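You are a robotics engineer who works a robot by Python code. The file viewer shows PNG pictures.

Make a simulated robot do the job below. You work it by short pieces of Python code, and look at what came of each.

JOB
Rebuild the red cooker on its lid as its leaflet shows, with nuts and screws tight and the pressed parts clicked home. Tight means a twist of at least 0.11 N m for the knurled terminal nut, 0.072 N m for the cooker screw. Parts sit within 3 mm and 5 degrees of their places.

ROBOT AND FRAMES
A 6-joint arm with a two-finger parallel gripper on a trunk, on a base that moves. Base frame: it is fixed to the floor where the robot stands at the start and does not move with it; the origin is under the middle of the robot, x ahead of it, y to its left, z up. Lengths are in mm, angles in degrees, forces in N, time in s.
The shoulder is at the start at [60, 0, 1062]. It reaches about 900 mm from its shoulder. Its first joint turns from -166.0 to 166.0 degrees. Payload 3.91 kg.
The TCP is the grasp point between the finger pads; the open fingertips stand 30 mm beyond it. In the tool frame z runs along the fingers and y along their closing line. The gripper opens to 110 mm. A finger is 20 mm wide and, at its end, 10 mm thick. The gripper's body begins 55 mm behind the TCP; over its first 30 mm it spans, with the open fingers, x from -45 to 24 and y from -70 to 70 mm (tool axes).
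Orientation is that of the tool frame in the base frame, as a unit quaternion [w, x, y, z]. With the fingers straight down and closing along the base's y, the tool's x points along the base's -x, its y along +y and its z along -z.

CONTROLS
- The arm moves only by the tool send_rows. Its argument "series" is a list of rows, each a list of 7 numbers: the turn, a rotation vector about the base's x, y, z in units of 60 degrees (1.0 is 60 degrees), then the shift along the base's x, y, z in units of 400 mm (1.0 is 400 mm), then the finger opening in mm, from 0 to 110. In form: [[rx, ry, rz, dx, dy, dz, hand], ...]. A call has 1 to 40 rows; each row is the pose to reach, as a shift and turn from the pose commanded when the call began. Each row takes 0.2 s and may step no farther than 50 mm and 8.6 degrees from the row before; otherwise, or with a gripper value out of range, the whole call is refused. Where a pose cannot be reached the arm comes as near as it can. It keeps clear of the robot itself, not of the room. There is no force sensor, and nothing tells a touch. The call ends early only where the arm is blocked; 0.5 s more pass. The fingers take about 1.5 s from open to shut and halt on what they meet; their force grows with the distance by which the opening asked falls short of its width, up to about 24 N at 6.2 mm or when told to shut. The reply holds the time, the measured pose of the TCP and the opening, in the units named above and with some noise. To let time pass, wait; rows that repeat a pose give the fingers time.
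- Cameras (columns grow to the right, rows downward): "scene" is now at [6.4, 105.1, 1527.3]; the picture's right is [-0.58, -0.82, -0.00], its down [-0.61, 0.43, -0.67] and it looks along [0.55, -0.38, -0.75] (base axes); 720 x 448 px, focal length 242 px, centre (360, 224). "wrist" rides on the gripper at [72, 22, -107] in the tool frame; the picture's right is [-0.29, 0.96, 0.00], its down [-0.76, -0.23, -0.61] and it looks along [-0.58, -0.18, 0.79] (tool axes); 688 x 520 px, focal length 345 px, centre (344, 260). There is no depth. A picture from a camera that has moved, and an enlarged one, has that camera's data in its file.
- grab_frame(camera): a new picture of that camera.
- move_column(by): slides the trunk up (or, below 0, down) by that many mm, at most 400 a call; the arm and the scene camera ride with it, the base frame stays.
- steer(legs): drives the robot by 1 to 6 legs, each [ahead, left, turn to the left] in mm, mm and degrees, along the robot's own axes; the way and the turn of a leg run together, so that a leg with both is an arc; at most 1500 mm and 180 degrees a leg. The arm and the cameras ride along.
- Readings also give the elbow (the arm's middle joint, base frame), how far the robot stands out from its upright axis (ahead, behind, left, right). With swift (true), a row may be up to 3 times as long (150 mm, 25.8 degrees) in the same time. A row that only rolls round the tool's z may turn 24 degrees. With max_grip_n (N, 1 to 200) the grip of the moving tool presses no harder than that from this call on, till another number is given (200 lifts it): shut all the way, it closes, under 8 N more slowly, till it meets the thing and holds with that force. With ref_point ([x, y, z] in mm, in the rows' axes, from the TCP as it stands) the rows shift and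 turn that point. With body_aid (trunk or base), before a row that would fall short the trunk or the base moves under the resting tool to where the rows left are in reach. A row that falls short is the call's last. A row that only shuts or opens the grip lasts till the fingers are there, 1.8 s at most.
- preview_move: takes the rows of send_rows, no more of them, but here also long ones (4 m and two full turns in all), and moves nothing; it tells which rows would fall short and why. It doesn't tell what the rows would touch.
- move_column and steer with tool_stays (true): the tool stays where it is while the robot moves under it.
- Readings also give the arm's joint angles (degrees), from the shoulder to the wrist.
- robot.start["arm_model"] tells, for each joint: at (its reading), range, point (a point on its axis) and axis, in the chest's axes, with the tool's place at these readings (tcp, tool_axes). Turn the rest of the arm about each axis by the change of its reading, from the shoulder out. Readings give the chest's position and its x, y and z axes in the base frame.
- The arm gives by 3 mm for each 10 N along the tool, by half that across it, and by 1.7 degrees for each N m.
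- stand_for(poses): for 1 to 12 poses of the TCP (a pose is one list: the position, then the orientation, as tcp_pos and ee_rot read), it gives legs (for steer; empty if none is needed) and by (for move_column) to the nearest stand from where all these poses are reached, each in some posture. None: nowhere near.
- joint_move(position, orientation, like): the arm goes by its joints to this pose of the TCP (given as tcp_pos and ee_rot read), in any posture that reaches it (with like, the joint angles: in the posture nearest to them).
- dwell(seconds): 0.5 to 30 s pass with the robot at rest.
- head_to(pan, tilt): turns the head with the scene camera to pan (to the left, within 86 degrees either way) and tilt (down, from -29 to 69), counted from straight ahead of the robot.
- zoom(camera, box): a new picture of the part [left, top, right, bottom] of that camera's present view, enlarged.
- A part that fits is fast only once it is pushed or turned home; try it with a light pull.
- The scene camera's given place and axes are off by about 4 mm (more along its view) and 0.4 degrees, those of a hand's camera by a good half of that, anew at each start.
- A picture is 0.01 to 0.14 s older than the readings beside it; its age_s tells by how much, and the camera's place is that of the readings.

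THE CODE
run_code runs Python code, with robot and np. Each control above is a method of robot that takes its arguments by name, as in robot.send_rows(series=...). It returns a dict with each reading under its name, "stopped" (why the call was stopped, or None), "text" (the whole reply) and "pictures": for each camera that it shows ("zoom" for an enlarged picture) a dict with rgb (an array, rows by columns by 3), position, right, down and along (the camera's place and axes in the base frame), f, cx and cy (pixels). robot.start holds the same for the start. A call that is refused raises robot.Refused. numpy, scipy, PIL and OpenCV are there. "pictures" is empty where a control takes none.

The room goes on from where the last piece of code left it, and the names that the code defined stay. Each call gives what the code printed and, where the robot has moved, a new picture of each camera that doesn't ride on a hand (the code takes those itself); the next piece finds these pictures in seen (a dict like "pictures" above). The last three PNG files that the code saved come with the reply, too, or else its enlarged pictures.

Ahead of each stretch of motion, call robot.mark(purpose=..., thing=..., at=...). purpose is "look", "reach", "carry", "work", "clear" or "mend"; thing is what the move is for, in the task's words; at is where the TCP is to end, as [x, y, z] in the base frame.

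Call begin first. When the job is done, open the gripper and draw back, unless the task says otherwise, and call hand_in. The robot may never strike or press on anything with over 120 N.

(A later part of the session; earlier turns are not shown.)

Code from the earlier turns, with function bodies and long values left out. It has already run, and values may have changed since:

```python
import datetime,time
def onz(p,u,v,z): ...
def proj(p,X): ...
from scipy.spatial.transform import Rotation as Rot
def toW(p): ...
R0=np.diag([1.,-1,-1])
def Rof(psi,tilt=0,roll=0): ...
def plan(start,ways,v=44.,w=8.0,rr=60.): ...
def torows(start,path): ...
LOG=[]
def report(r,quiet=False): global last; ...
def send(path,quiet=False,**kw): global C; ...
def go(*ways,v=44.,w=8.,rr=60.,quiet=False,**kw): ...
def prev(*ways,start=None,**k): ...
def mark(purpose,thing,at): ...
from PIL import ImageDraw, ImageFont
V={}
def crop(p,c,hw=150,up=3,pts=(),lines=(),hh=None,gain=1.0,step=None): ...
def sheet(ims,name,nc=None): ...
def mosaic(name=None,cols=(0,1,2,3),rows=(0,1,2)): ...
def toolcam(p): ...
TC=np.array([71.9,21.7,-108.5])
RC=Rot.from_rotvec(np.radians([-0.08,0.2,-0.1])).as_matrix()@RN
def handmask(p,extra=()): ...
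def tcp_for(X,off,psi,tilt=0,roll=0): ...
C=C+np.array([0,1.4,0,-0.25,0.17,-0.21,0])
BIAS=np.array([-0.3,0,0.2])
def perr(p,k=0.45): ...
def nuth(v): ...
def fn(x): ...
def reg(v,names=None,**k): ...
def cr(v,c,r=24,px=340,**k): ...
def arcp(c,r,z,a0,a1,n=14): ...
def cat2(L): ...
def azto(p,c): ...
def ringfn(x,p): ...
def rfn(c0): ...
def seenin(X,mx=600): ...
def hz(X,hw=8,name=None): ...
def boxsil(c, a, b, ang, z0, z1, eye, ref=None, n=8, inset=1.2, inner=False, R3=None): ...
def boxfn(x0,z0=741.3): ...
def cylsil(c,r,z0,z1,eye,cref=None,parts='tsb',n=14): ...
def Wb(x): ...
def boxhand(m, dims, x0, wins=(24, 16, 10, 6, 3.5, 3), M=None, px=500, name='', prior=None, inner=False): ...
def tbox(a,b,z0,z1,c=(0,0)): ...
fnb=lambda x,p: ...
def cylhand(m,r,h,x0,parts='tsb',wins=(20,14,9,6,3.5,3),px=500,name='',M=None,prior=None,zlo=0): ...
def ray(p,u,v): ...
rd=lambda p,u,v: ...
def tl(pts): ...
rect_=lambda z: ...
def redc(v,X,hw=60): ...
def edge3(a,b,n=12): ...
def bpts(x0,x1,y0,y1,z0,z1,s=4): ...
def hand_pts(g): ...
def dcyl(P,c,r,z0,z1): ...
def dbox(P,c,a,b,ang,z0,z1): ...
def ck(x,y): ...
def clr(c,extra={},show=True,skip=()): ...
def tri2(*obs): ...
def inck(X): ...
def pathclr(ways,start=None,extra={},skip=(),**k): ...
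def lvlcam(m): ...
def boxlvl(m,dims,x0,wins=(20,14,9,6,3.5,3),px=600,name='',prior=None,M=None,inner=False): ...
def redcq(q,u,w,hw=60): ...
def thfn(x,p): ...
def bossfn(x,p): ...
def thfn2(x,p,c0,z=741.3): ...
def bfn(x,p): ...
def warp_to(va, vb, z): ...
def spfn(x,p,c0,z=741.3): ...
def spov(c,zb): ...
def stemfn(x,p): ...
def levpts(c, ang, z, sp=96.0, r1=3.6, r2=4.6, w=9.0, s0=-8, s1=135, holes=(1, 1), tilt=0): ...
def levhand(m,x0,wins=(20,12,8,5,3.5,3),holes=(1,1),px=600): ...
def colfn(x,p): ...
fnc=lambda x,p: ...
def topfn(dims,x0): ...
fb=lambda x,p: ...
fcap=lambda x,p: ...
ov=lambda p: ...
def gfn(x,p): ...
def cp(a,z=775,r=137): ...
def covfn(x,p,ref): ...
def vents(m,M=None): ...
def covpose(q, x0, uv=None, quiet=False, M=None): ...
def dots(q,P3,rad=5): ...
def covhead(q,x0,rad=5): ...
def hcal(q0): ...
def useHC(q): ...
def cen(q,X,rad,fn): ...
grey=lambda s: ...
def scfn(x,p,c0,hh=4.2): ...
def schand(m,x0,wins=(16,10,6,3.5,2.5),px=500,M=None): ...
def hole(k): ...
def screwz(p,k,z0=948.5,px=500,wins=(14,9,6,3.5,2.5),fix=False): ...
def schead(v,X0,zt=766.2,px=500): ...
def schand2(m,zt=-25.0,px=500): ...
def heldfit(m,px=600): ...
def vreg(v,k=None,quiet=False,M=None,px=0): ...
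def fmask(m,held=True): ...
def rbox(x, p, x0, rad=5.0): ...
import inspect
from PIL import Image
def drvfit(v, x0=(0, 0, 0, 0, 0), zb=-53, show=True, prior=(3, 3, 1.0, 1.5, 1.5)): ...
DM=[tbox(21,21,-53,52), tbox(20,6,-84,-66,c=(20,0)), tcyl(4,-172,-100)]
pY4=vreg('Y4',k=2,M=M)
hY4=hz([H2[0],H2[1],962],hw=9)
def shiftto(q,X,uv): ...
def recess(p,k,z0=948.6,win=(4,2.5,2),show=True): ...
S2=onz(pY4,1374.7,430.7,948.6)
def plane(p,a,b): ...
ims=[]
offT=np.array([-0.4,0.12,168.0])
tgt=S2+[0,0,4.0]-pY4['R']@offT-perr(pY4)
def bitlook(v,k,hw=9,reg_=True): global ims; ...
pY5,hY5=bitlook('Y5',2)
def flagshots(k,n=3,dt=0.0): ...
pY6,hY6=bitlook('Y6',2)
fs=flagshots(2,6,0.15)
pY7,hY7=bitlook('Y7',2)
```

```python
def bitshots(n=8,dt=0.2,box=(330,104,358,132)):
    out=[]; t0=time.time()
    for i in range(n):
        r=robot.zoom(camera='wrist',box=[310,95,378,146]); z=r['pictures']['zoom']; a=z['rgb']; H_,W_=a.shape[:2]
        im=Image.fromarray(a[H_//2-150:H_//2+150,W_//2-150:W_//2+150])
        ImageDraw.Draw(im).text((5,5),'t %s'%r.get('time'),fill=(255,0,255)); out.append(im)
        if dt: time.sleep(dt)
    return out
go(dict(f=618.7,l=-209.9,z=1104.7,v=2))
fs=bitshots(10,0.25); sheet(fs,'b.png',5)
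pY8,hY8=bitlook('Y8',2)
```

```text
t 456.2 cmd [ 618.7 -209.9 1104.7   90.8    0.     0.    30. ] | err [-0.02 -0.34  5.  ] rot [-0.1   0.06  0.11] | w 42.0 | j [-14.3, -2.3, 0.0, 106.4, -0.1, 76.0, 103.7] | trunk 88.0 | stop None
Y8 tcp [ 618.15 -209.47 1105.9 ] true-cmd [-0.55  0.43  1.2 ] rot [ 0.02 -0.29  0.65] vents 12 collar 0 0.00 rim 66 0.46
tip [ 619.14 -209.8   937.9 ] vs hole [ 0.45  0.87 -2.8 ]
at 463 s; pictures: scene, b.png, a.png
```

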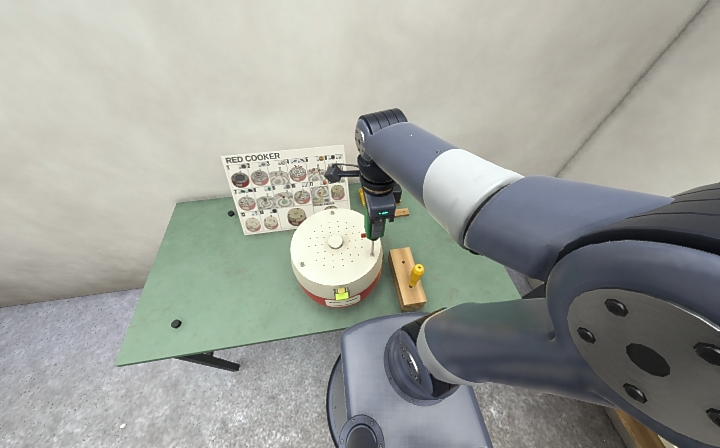

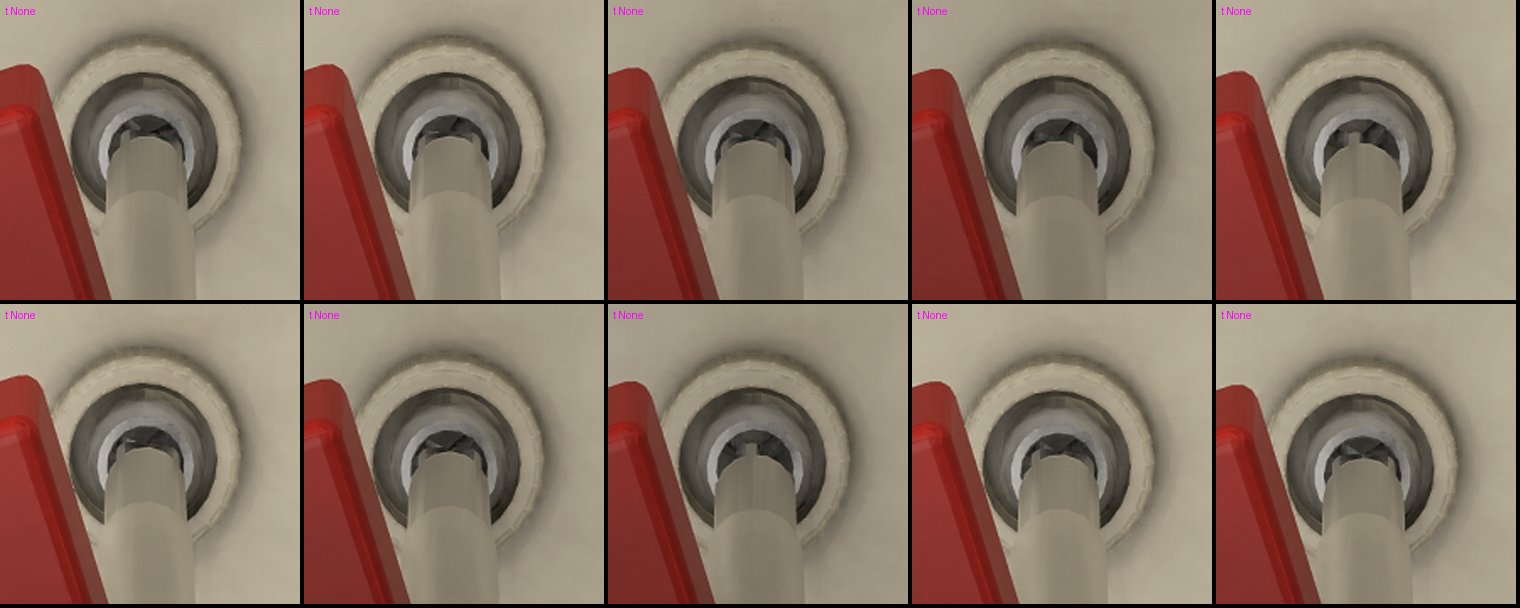

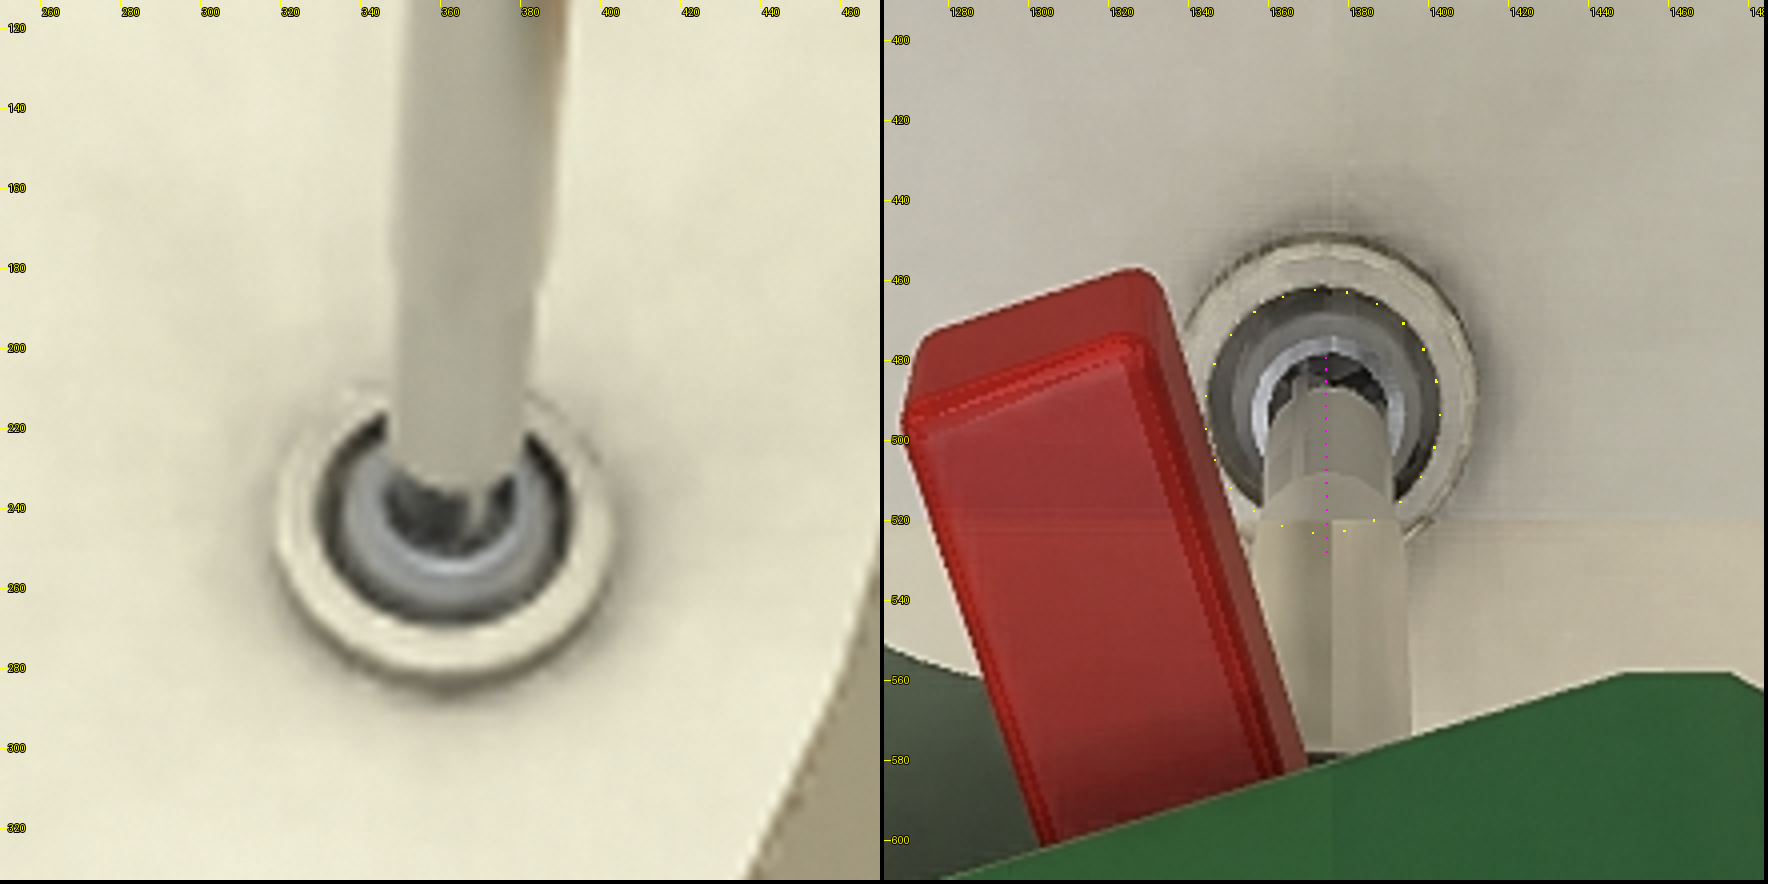

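```python
fs=bitshots(5,0.1); sheet(fs,'b.png',5)
pY9,hY9=bitlook('Y9',2)
r=robot.grab_frame(camera='wrist'); print(r['text'][:600])
ims=[]; drvfit('Y9'); sheet(ims,'c.png',1)
```

```text
Y9 tcp [ 618.66 -210.11 1105.51] true-cmd [-0.04 -0.21  0.81] rot [ 0.43 -0.04  0.89] vents 11 collar 0 0.00 rim 66 0.41
tip [ 618.9  -209.23  937.51] vs hole [ 0.2   1.44 -3.19]
taken
at 463 s; pictures: b.png, a.png, c.png
```

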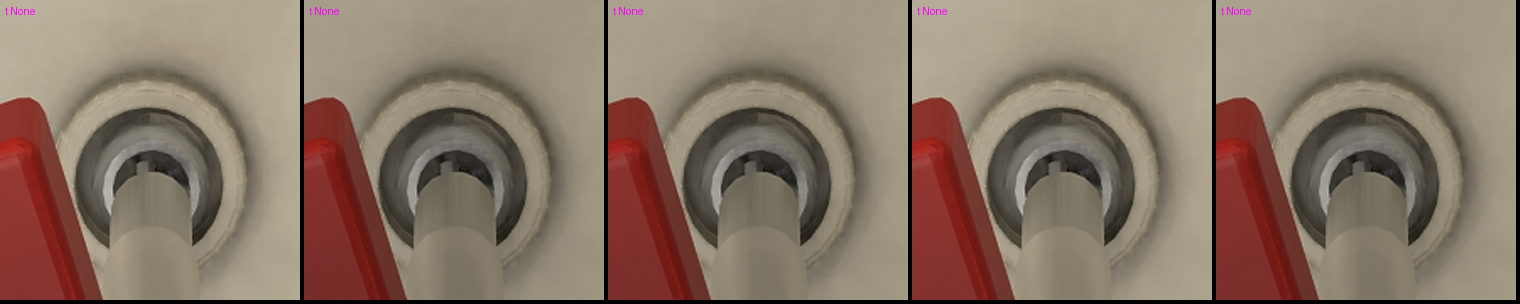

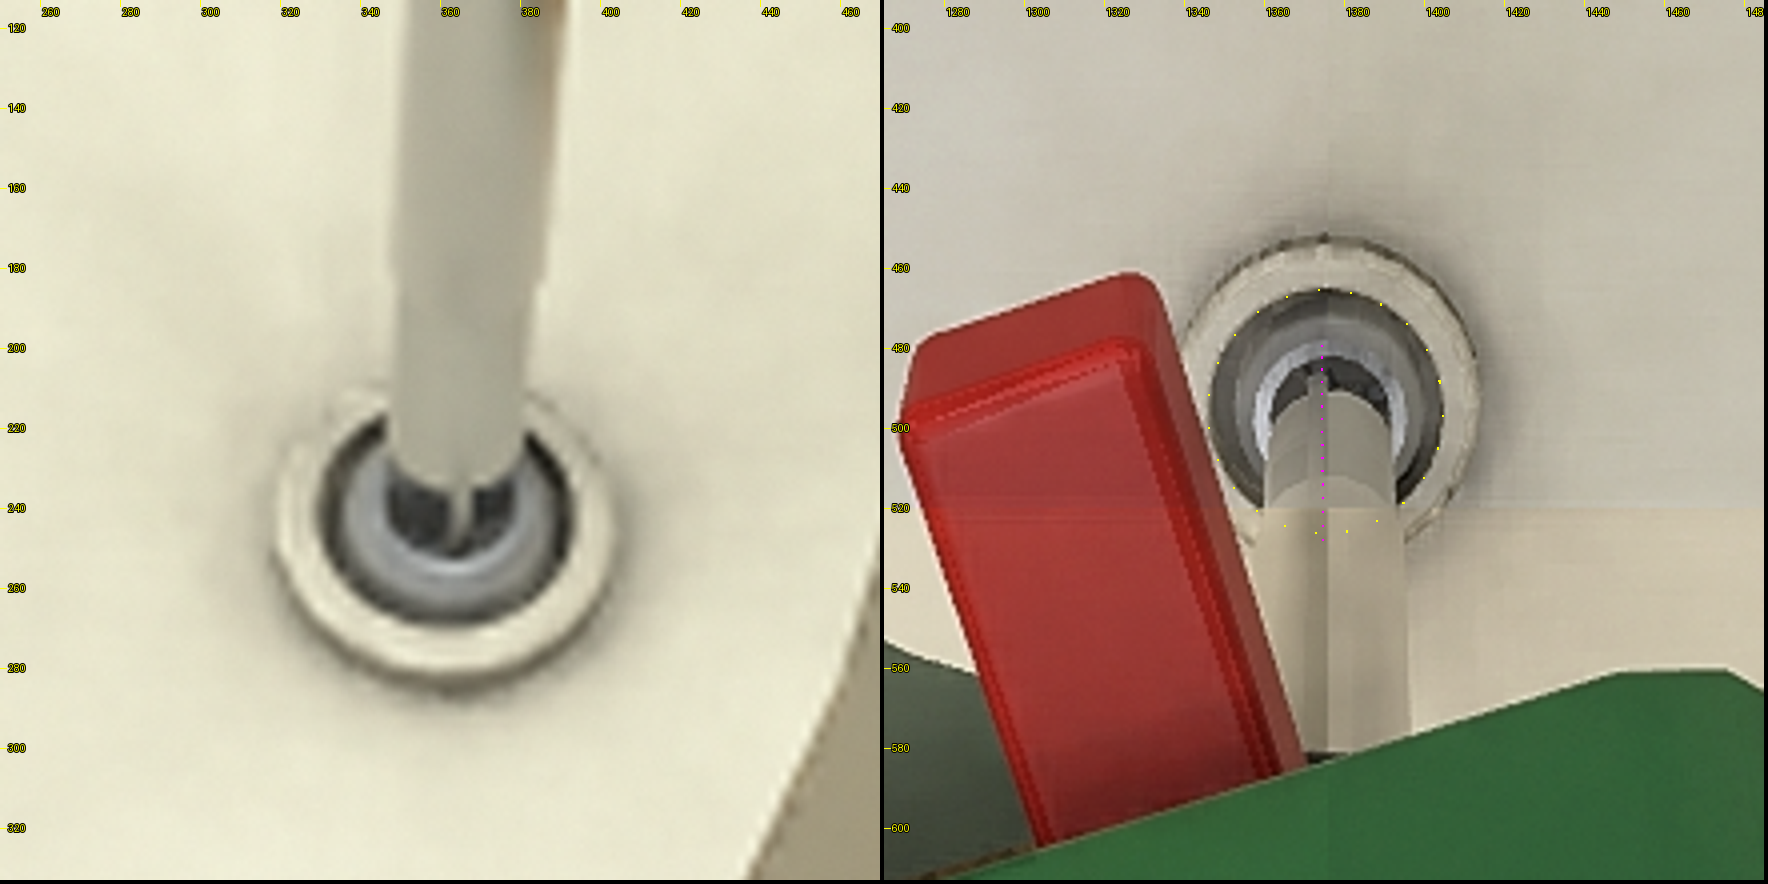

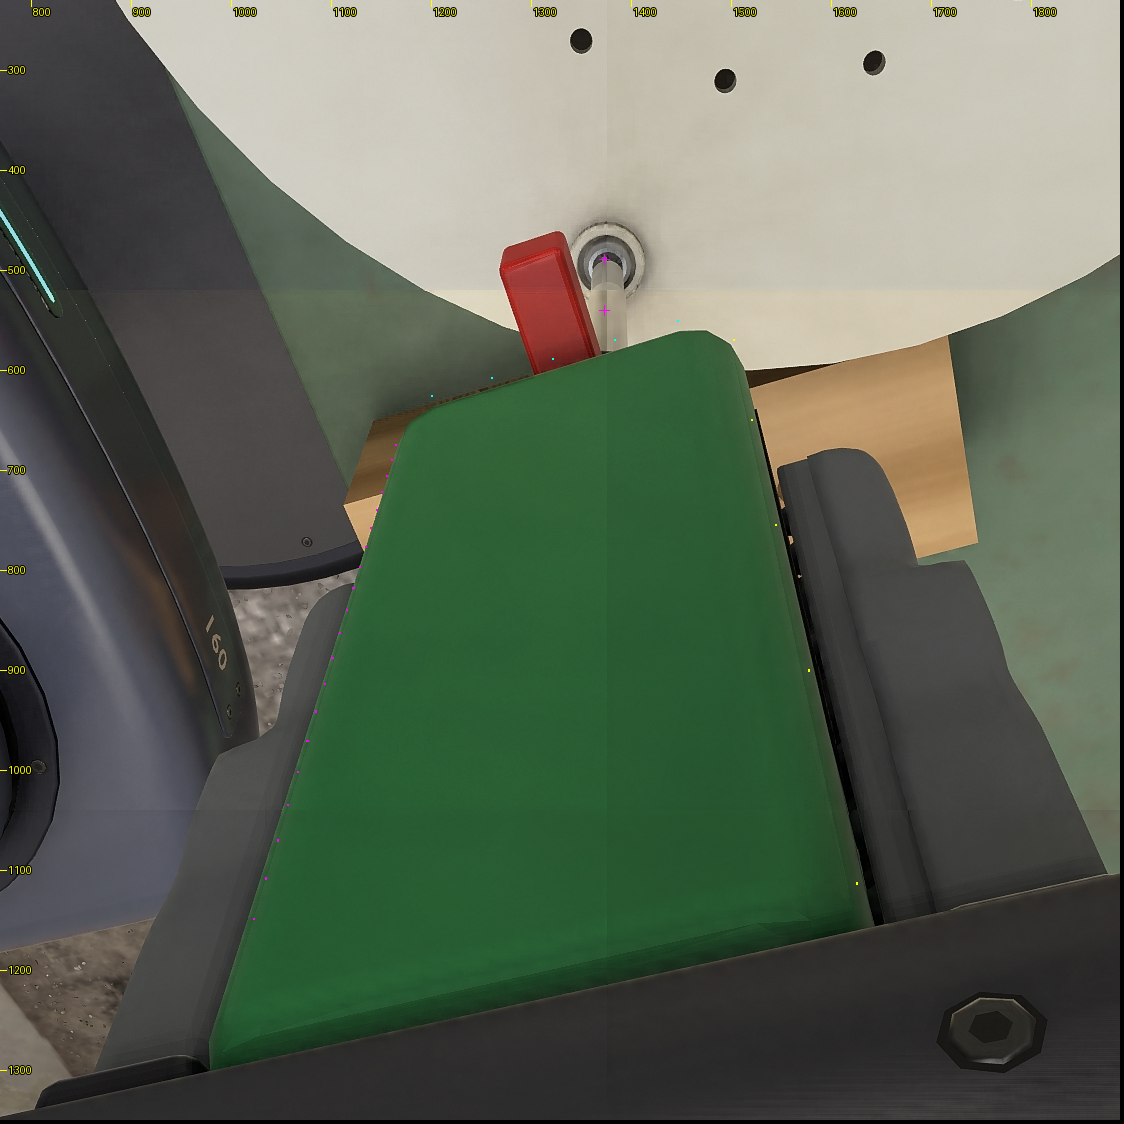

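```python
for v in ['Y4','Y5','Y6','Y7','Y8','Y9']:
    m=V[v]; Rk=np.c_[m['right'],m['down'],m['along']]; Rc=Rof(*m['C'][3:6])@RC
    rv=np.degrees(Rot.from_matrix(Rk@Rc.T).as_rotvec()); print(v,np.round(rv,2),np.round(m['position']-(m['C'][:3]+Rof(*m['C'][3:6])@TC),2))
rs=[]
for i in range(12):
    q=toW(robot.zoom(camera='wrist',box=[310,95,378,146])['pictures']['zoom']); Rk=np.c_[q['right'],q['down'],q['along']]; Rc=Rof(*C[3:6])@RC
    rs.append(np.r_[np.degrees(Rot.from_matrix(Rk@Rc.T).as_rotvec()),q['position']-(C[:3]+Rof(*C[3:6])@TC)])
print(np.round(np.mean(rs,0),2),np.round(np.std(rs,0),2))
# block hole as a fixed mark
for v,p in (('Y4',pY4),('Y5',pY5),('Y6',pY6),('Y7',pY7),('Y9',pY9)):
    print(v,np.round(proj(p,np.array([702,-290,813.2])),1))
ims=[crop(p,np.array([1650,650.]),hw=200,up=2.2,step=50) for p in (pY5,pY7,pY9)]
sheet(ims,'a.png',3)
```

```text
Y4 [-0.14  0.16  0.14] [-1.79 -1.81 -0.51]
Y5 [-0.03  0.15  0.21] [-1.02 -0.53 -2.09]
Y6 [0.18 0.14 0.2 ] [-0.04 -1.46  1.19]
Y7 [0.06 0.35 0.17] [ 0.98 -0.73  1.69]
Y8 [0.22 0.14 0.26] [-1.64 -0.69  0.89]
Y9 [0.24 0.11 1.05] [-1.86 -0.7   0.39]
[ 0.24  0.11  1.05 -1.86 -0.7   0.39] [0. 0. 0. 0. 0. 0.]
Y4 [1702.4  501.8]
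Y5 [1717.6  536.1]
Y6 [1723.6  541.1]
Y7 [1726.6  544. ]
Y9 [1725.6  562.4]
at 463 s; pictures: none, as the robot has not moved
```

```python
offT=np.array([-2.3,0.0,163.9])
H1=hole(1); tg=tcp_for([H1[0],H1[1],958.5],offT,90.8); print(tg)
ways=[dict(z=1118,v=12),dict(z=1138),dict(f=tg[0],l=tg[1],z=1138),dict(z=tg[2],v=14)]
prev(*ways,rr=20)
print(np.round(np.array(plan(C,ways,rr=20)),1))
```

```text
[ 615.74  -18.12 1122.4 ]
9 rows: every row is in reach
[[ 618.7 -209.9 1107.9   90.8    0.     0.    30. ]
 [ 618.7 -209.9 1122.3   90.8    0.     0.    30. ]
 [ 618.3 -181.6 1138.    90.8    0.     0.    30. ]
 [ 617.7 -142.1 1138.    90.8    0.     0.    30. ]
 [ 617.  -102.7 1138.    90.8    0.     0.    30. ]
 [ 616.4  -63.2 1138.    90.8    0.     0.    30. ]
 [ 615.9  -25.7 1136.9   90.8    0.     0.    30. ]
 [ 615.7  -18.1 1126.2   90.8    0.     0.    30. ]
 [ 615.7  -18.1 1122.4   90.8    0.     0.    30. ]]
at 463 s; pictures: scene
```

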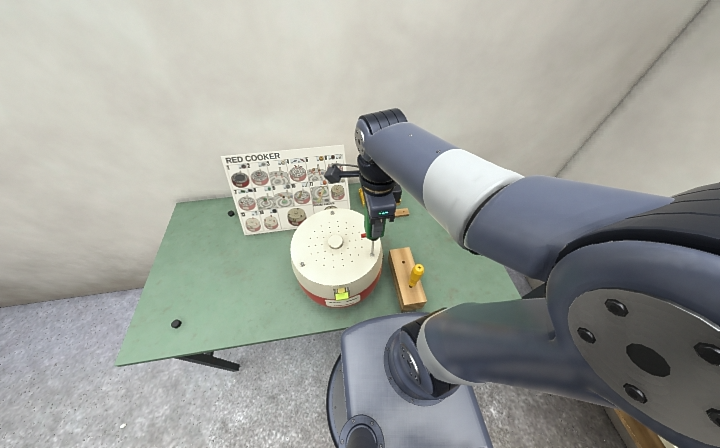

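```python
mark('carry','electric screwdriver',tg)
ways=[dict(z=1122,v=10),dict(z=1136,v=20),dict(f=tg[0],l=tg[1],z=1136),dict(z=tg[2],v=12)]
go(*ways,rr=14)
pZ1,hZ1=bitlook('Z1',1)
H2=hole(2); h2_=hz([H2[0],H2[1],946],hw=9)
sheet([crop(h2_,np.array([H2[0],H2[1],946]),hw=110,up=4,step=20),crop(hY4,np.array([H2[0],H2[1],946]),hw=110,up=4,step=20)],'b.png',2)
ims=[]; drvfit('Z1'); sheet(ims,'c.png',1)
```

```text
t 465.4 cmd [ 615.74  -18.12 1122.4    90.8     0.      0.     30.  ] | err [2.51 0.59 0.3 ] rot [-0.06 -0.1  -0.04] | w 42.0 | j [-44.4, 11.8, 0.0, 89.9, 0.0, 78.3, 133.9] | trunk 88.0 | stop None
Z1 tcp [ 617.09  -19.5  1120.81] true-cmd [ 1.35 -1.38 -1.59] rot [-0.18  0.1   0.15] vents 17 collar 0 0.00 rim 113 0.49
tip [616.85 -22.32 956.92] vs hole [ 1.08 -1.9  16.22]
at 465 s; pictures: scene, a.png, b.png, c.png
```

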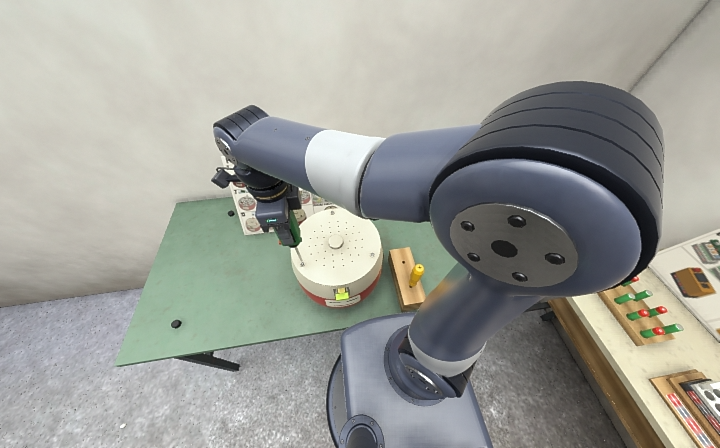

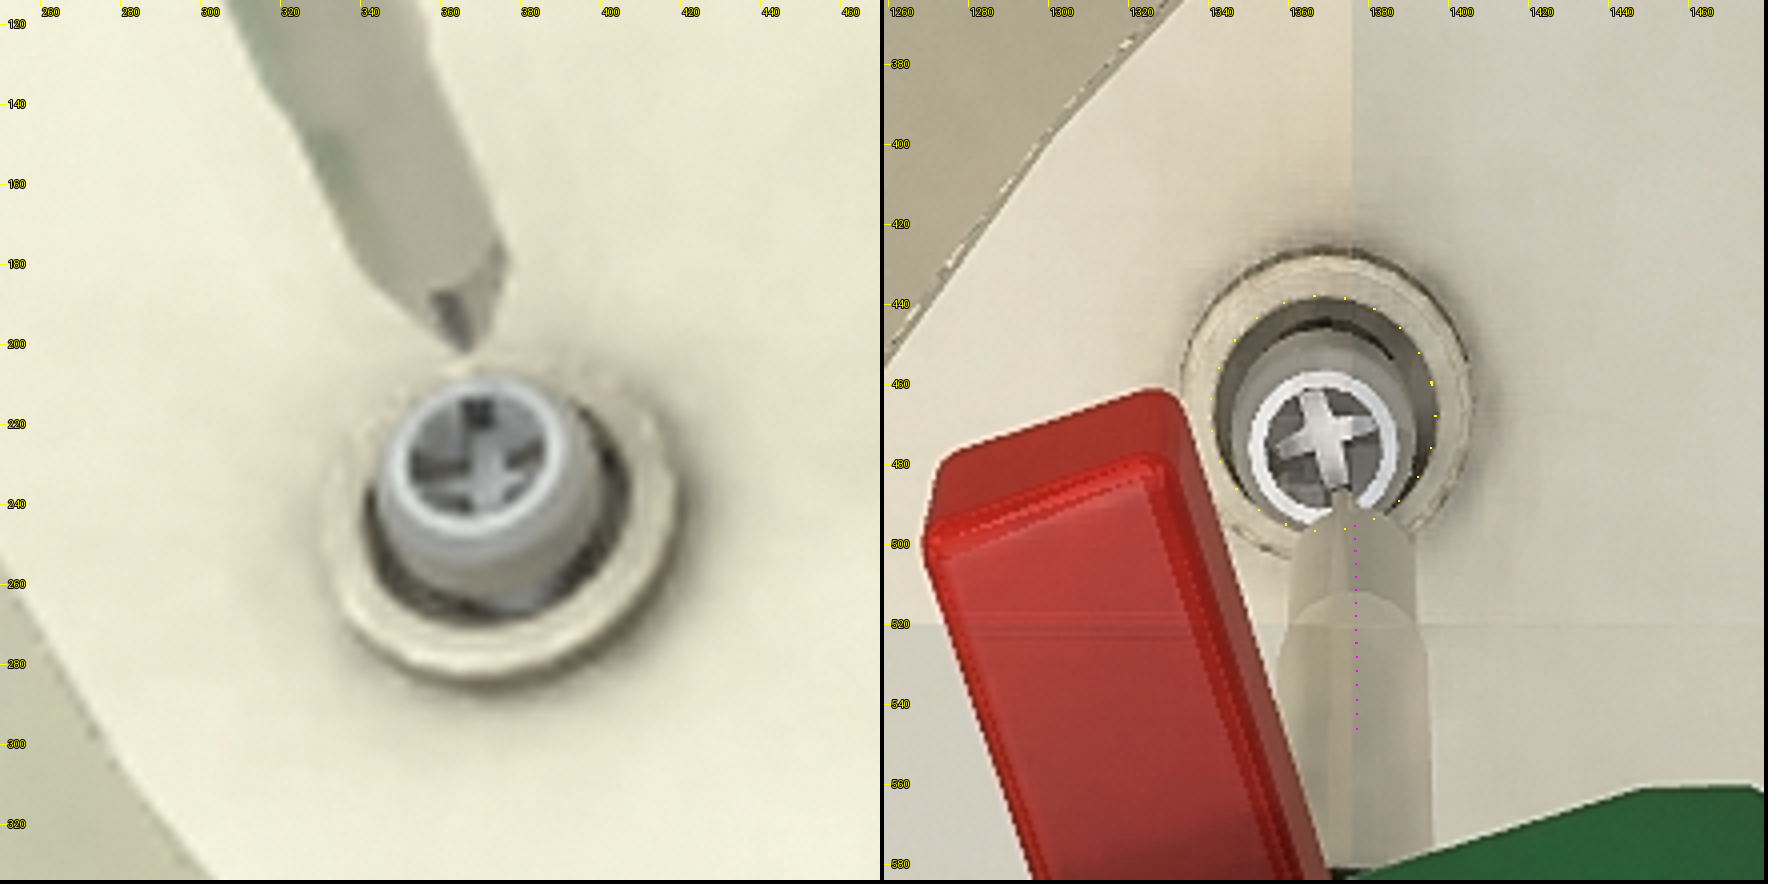

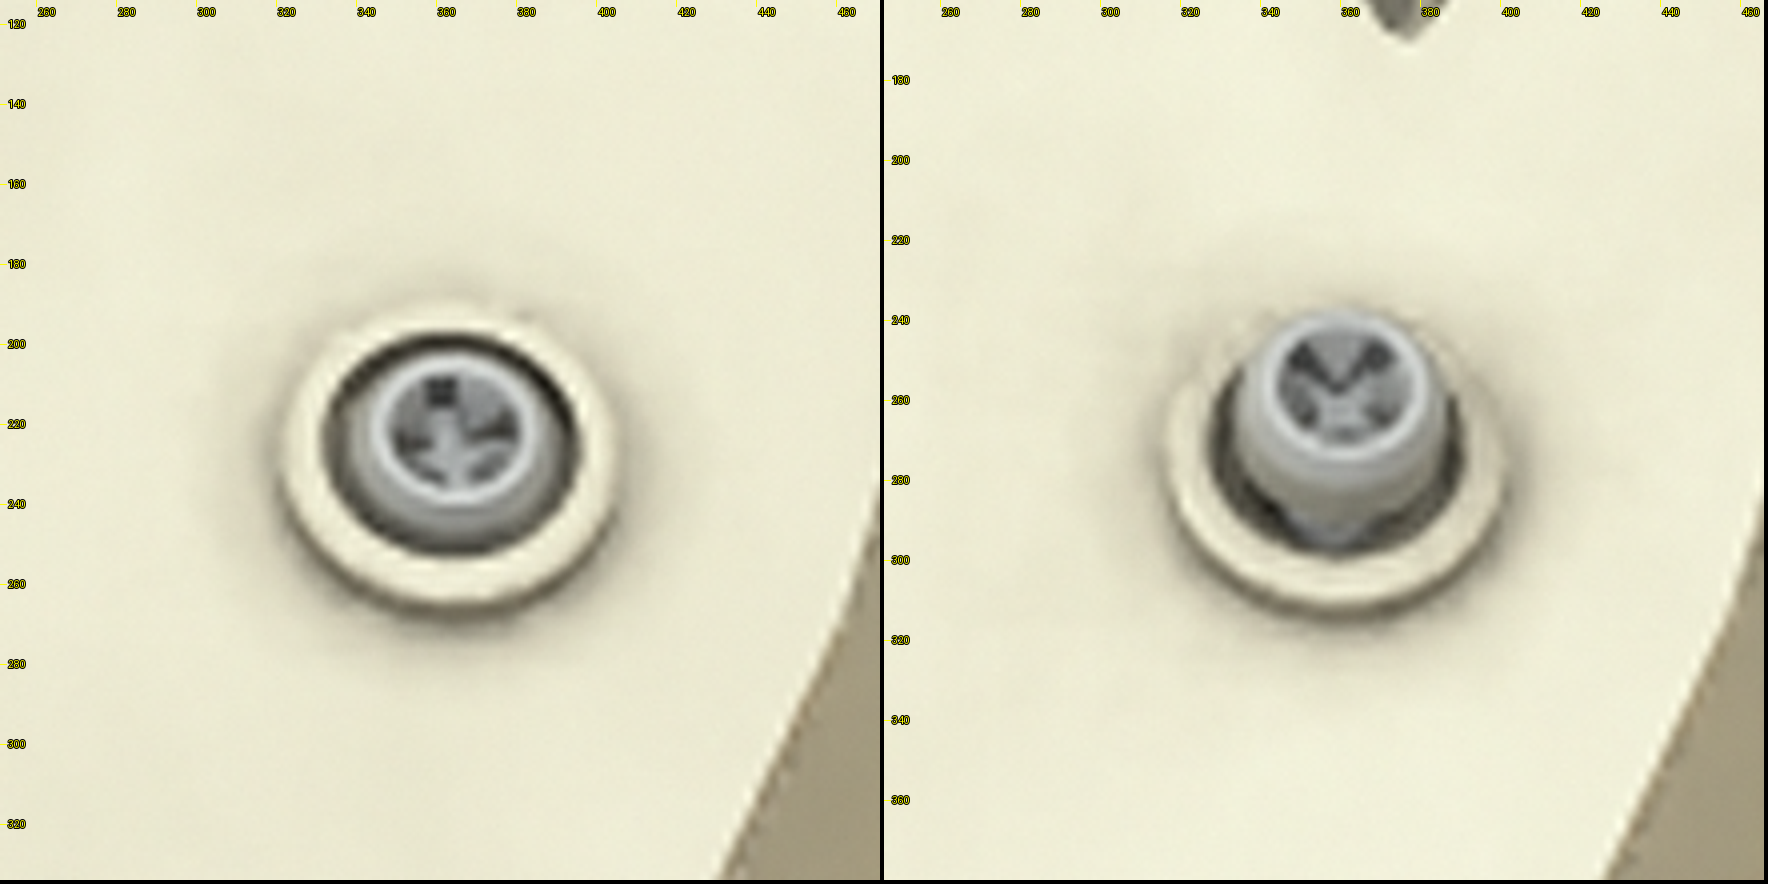

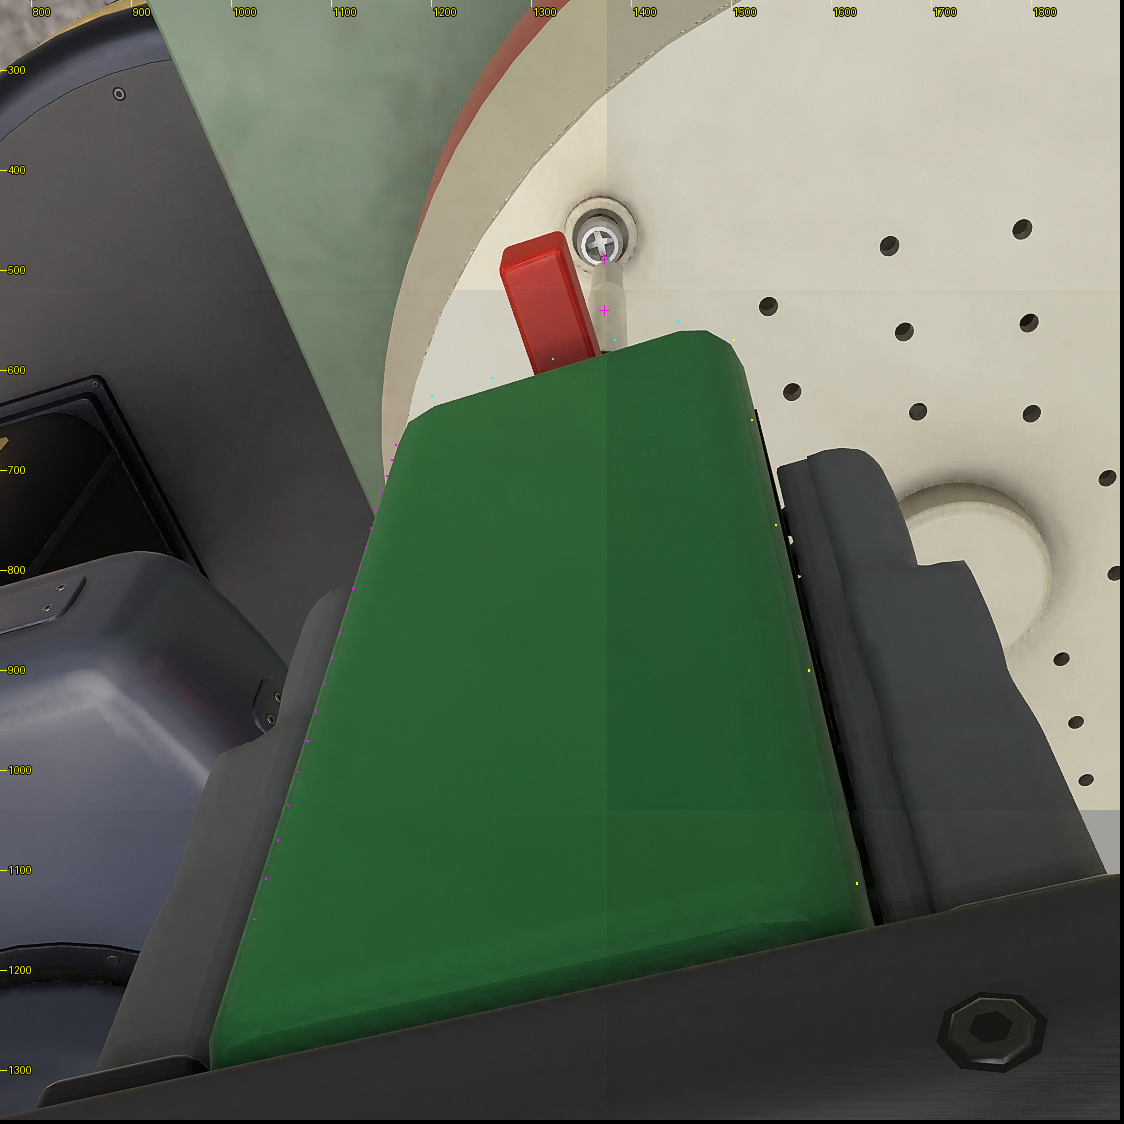

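```python
S1_=onz(pZ1,1368.7,475.5,948.6); print('screw',S1_,S1_-hole(1))
hq,d=shiftto(hZ1,S1_,(369.0,227.7)); print(d)
n,dd=plane(pZ1,(1376.0,510),(1376.8,570))
r=ray(hq,366.3,202.5)[1]; t=(dd-n@hq['position'])/(n@r); TIP=hq['position']+t*r; print('tip',TIP,'vs screw',TIP-S1_)
o_=pZ1['R'].T@(TIP-pZ1['tcp']); print('tip in tool',o_)
pt=toolcam(V['Z1']); print(onz(pt,1376.0,479.3+14.5,-163.9), proj(toolcam(V['Y4']),R0@np.array([-0.4,0.12,168.0])))
```

```text
screw [615.73 -20.55 948.6 ] [-0.04 -0.13  7.9 ]
[ 3.85 -5.41]
tip [616.9  -21.38 955.3 ] vs screw [ 1.17 -0.83  6.7 ]
tip in tool [ -1.36   0.07 165.52]
[  -1.95    0.06 -163.9 ] [1374.46  479.4 ]
at 465 s; pictures: none, as the robot has not moved
```

```python
offT=np.array([-1.6,0.06,164.9])
tgt=S1_+[0,0,1.8]-pZ1['R']@offT-perr(pZ1); print(tgt)
mark('work','cooker screw',[tgt[0],tgt[1],1104])
go(dict(f=tgt[0],l=tgt[1],z=tgt[2],v=5))
pZ2,hZ2=bitlook('Z2',1)
```

```text
[ 615.48  -17.81 1115.9 ]
t 466.2 cmd [ 615.48  -17.81 1115.9    90.8     0.      0.     30.  ] | err [ 1.66 -0.63 -0.4 ] rot [-0.22 -0.14  0.11] | w 42.0 | j [-44.7, 12.1, 0.0, 90.6, 0.0, 77.3, 134.2] | trunk 88.0 | stop None
Z2 tcp [ 616.05  -17.95 1114.97] true-cmd [ 0.57 -0.15 -0.93] rot [-0.19  0.08  0.15] vents 17 collar 0 0.00 rim 109 0.29
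tip [615.89 -20.11 950.07] vs hole [0.12 0.31 9.37]
at 466 s; pictures: scene, a.png
```

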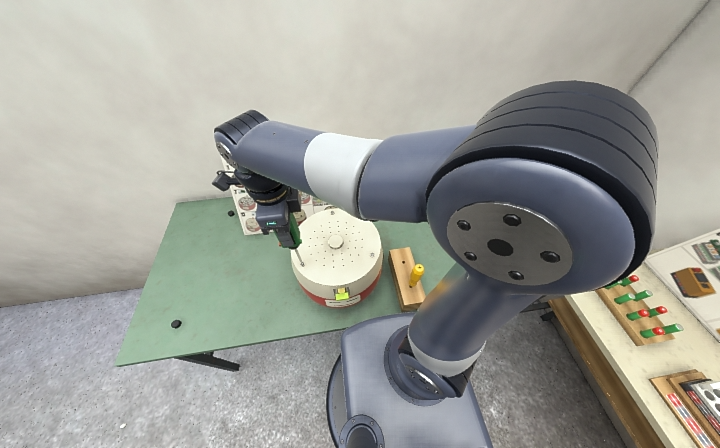

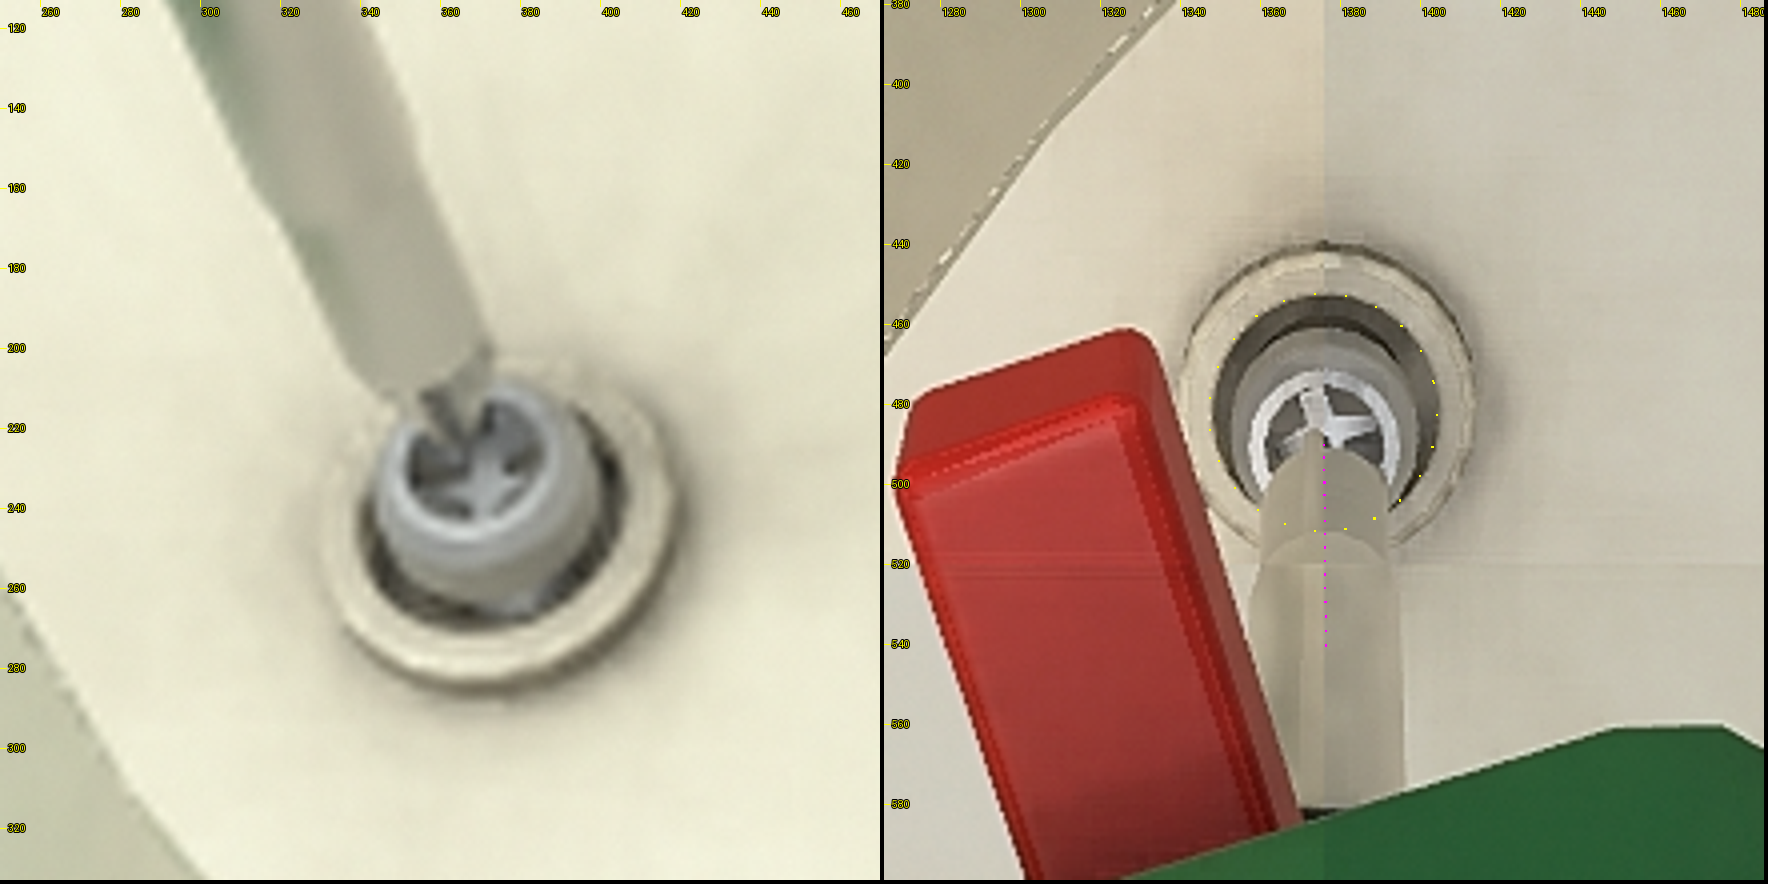

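```python
def watch(tmax=6.0,nmax=40):
    out=[]; log=[]; t0=time.time(); Rc=Rof(*C[3:6])@RC
    while time.time()-t0<tmax and len(out)<nmax:
        z=robot.zoom(camera='wrist',box=[310,95,378,146])['pictures']['zoom']; q=toW(z); Rk=np.c_[q['right'],q['down'],q['along']]
        tcp=q['position']-Rk@RC.T@TC
        log.append(np.r_[time.time()-t0,np.degrees(Rot.from_matrix(Rk@Rc.T).as_rotvec()),tcp-C[:3]])
        a=z['rgb']; H_,W_=a.shape[:2]; out.append(a[H_//2-100:H_//2+130,W_//2-110:W_//2+120].copy())
    return out,np.array(log)
def rowsz(zs):
    # straight rows to given heights at the present place
    global C,last
    st=[np.r_[C[:2],z_,C[3:]] for z_ in zs]; return st
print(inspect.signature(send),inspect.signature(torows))
go(dict(l=-18.1,z=1110,v=3),dict(z=1106,v=2),dict(z=1102,v=0.33),rr=0.5)
fr,lg=watch(3.0,14)
go(dict(z=1118,v=8))
print(np.round(lg,2))
sheet([Image.fromarray(a) for a in fr],'b.png',7)
pZ3,hZ3=bitlook('Z3',1)
```

```text
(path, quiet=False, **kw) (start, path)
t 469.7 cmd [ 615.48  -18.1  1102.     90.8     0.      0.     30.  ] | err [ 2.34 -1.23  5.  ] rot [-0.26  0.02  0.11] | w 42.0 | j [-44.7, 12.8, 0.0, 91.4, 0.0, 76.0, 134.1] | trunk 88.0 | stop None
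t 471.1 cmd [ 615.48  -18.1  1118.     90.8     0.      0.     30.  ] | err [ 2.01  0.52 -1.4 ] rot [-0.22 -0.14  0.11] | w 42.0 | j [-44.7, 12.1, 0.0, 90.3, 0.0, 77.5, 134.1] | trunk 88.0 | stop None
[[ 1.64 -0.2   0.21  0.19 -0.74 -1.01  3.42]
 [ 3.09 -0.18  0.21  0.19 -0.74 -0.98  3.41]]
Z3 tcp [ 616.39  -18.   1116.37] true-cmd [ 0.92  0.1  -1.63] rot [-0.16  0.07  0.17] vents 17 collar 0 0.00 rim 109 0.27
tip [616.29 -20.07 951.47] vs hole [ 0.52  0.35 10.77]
at 471 s; pictures: scene, b.png, a.png
```

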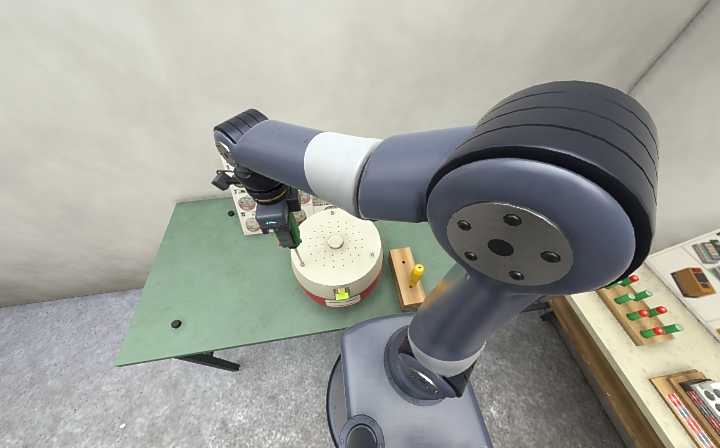

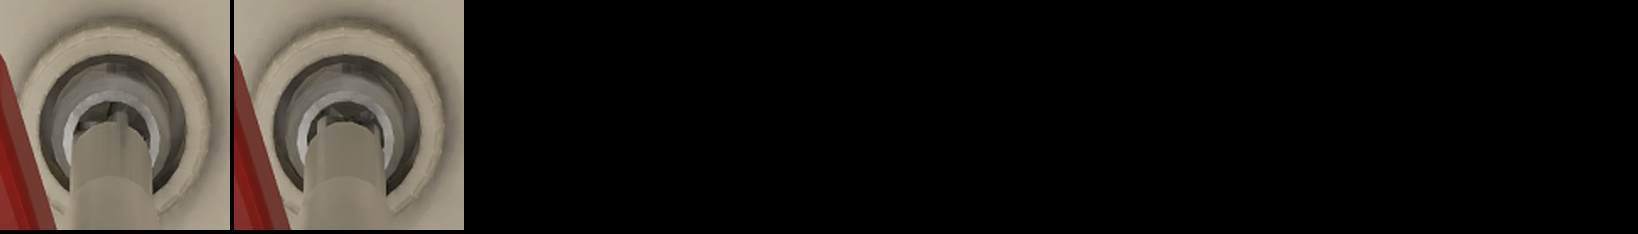

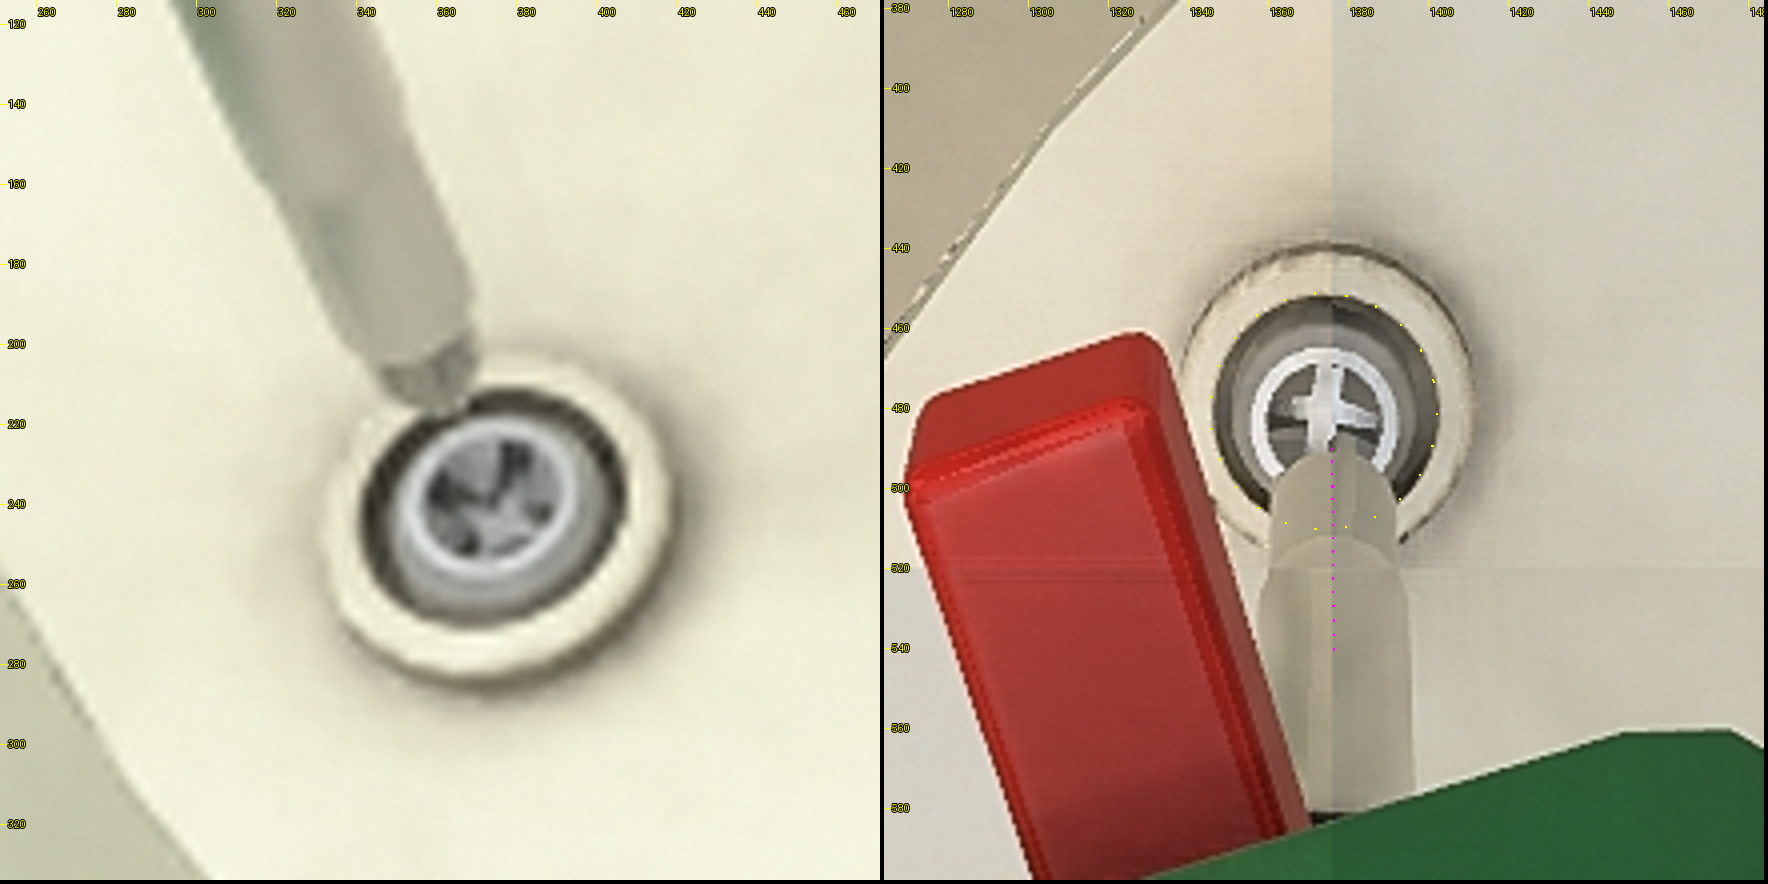

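```python
for v in ['Z1','Z2','Z3']:
    m=V[v]; Rk=np.c_[m['right'],m['down'],m['along']]; Rc=Rof(*m['C'][3:6])@RC
    print(v,np.round(np.degrees(Rot.from_matrix(Rk@Rc.T).as_rotvec()),2),np.round(m['position']-Rk@RC.T@TC-m['C'][:3],2))
def big(a,c=(113,125),hw=55,up=6,g=2.0):
    b=a[c[1]-hw:c[1]+hw,c[0]-hw:c[0]+hw].astype(float); b=255*(b/255)**(1/g)
    return Image.fromarray(b.astype(np.uint8)).resize((hw*2*up,hw*2*up),Image.BICUBIC)
now,_=watch(0.1,1)
sheet([big(fr[0]),big(fr[1]),big(now[0],c=(113,118))],'a.png',3)
print(type(LOG),len(LOG),LOG[-1] if len(str(LOG[-1]))<600 else str(LOG[-1])[:600])
```

```text
Z1 [-0.07  0.13  0.17] [ 0.2  -1.98 -1.77]
Z2 [-0.18  0.01  0.21] [-1.55 -0.88 -1.05]
Z3 [-0.11  0.15  0.14] [ 0.43  0.31 -2.02]
<class 'list'> 249 (array([ 615.48,  -18.1 , 1118.  ,   90.8 ,    0.  ,    0.  ,   30.  ]), array([ 617.48,  -17.58, 1116.6 ]), array([-0.22, -0.14,  0.11]), 42.0, [-44.7, 12.1, 0.0, 90.3, 0.0, 77.5, 134.1], 471.1)
at 471 s; pictures: a.png
```

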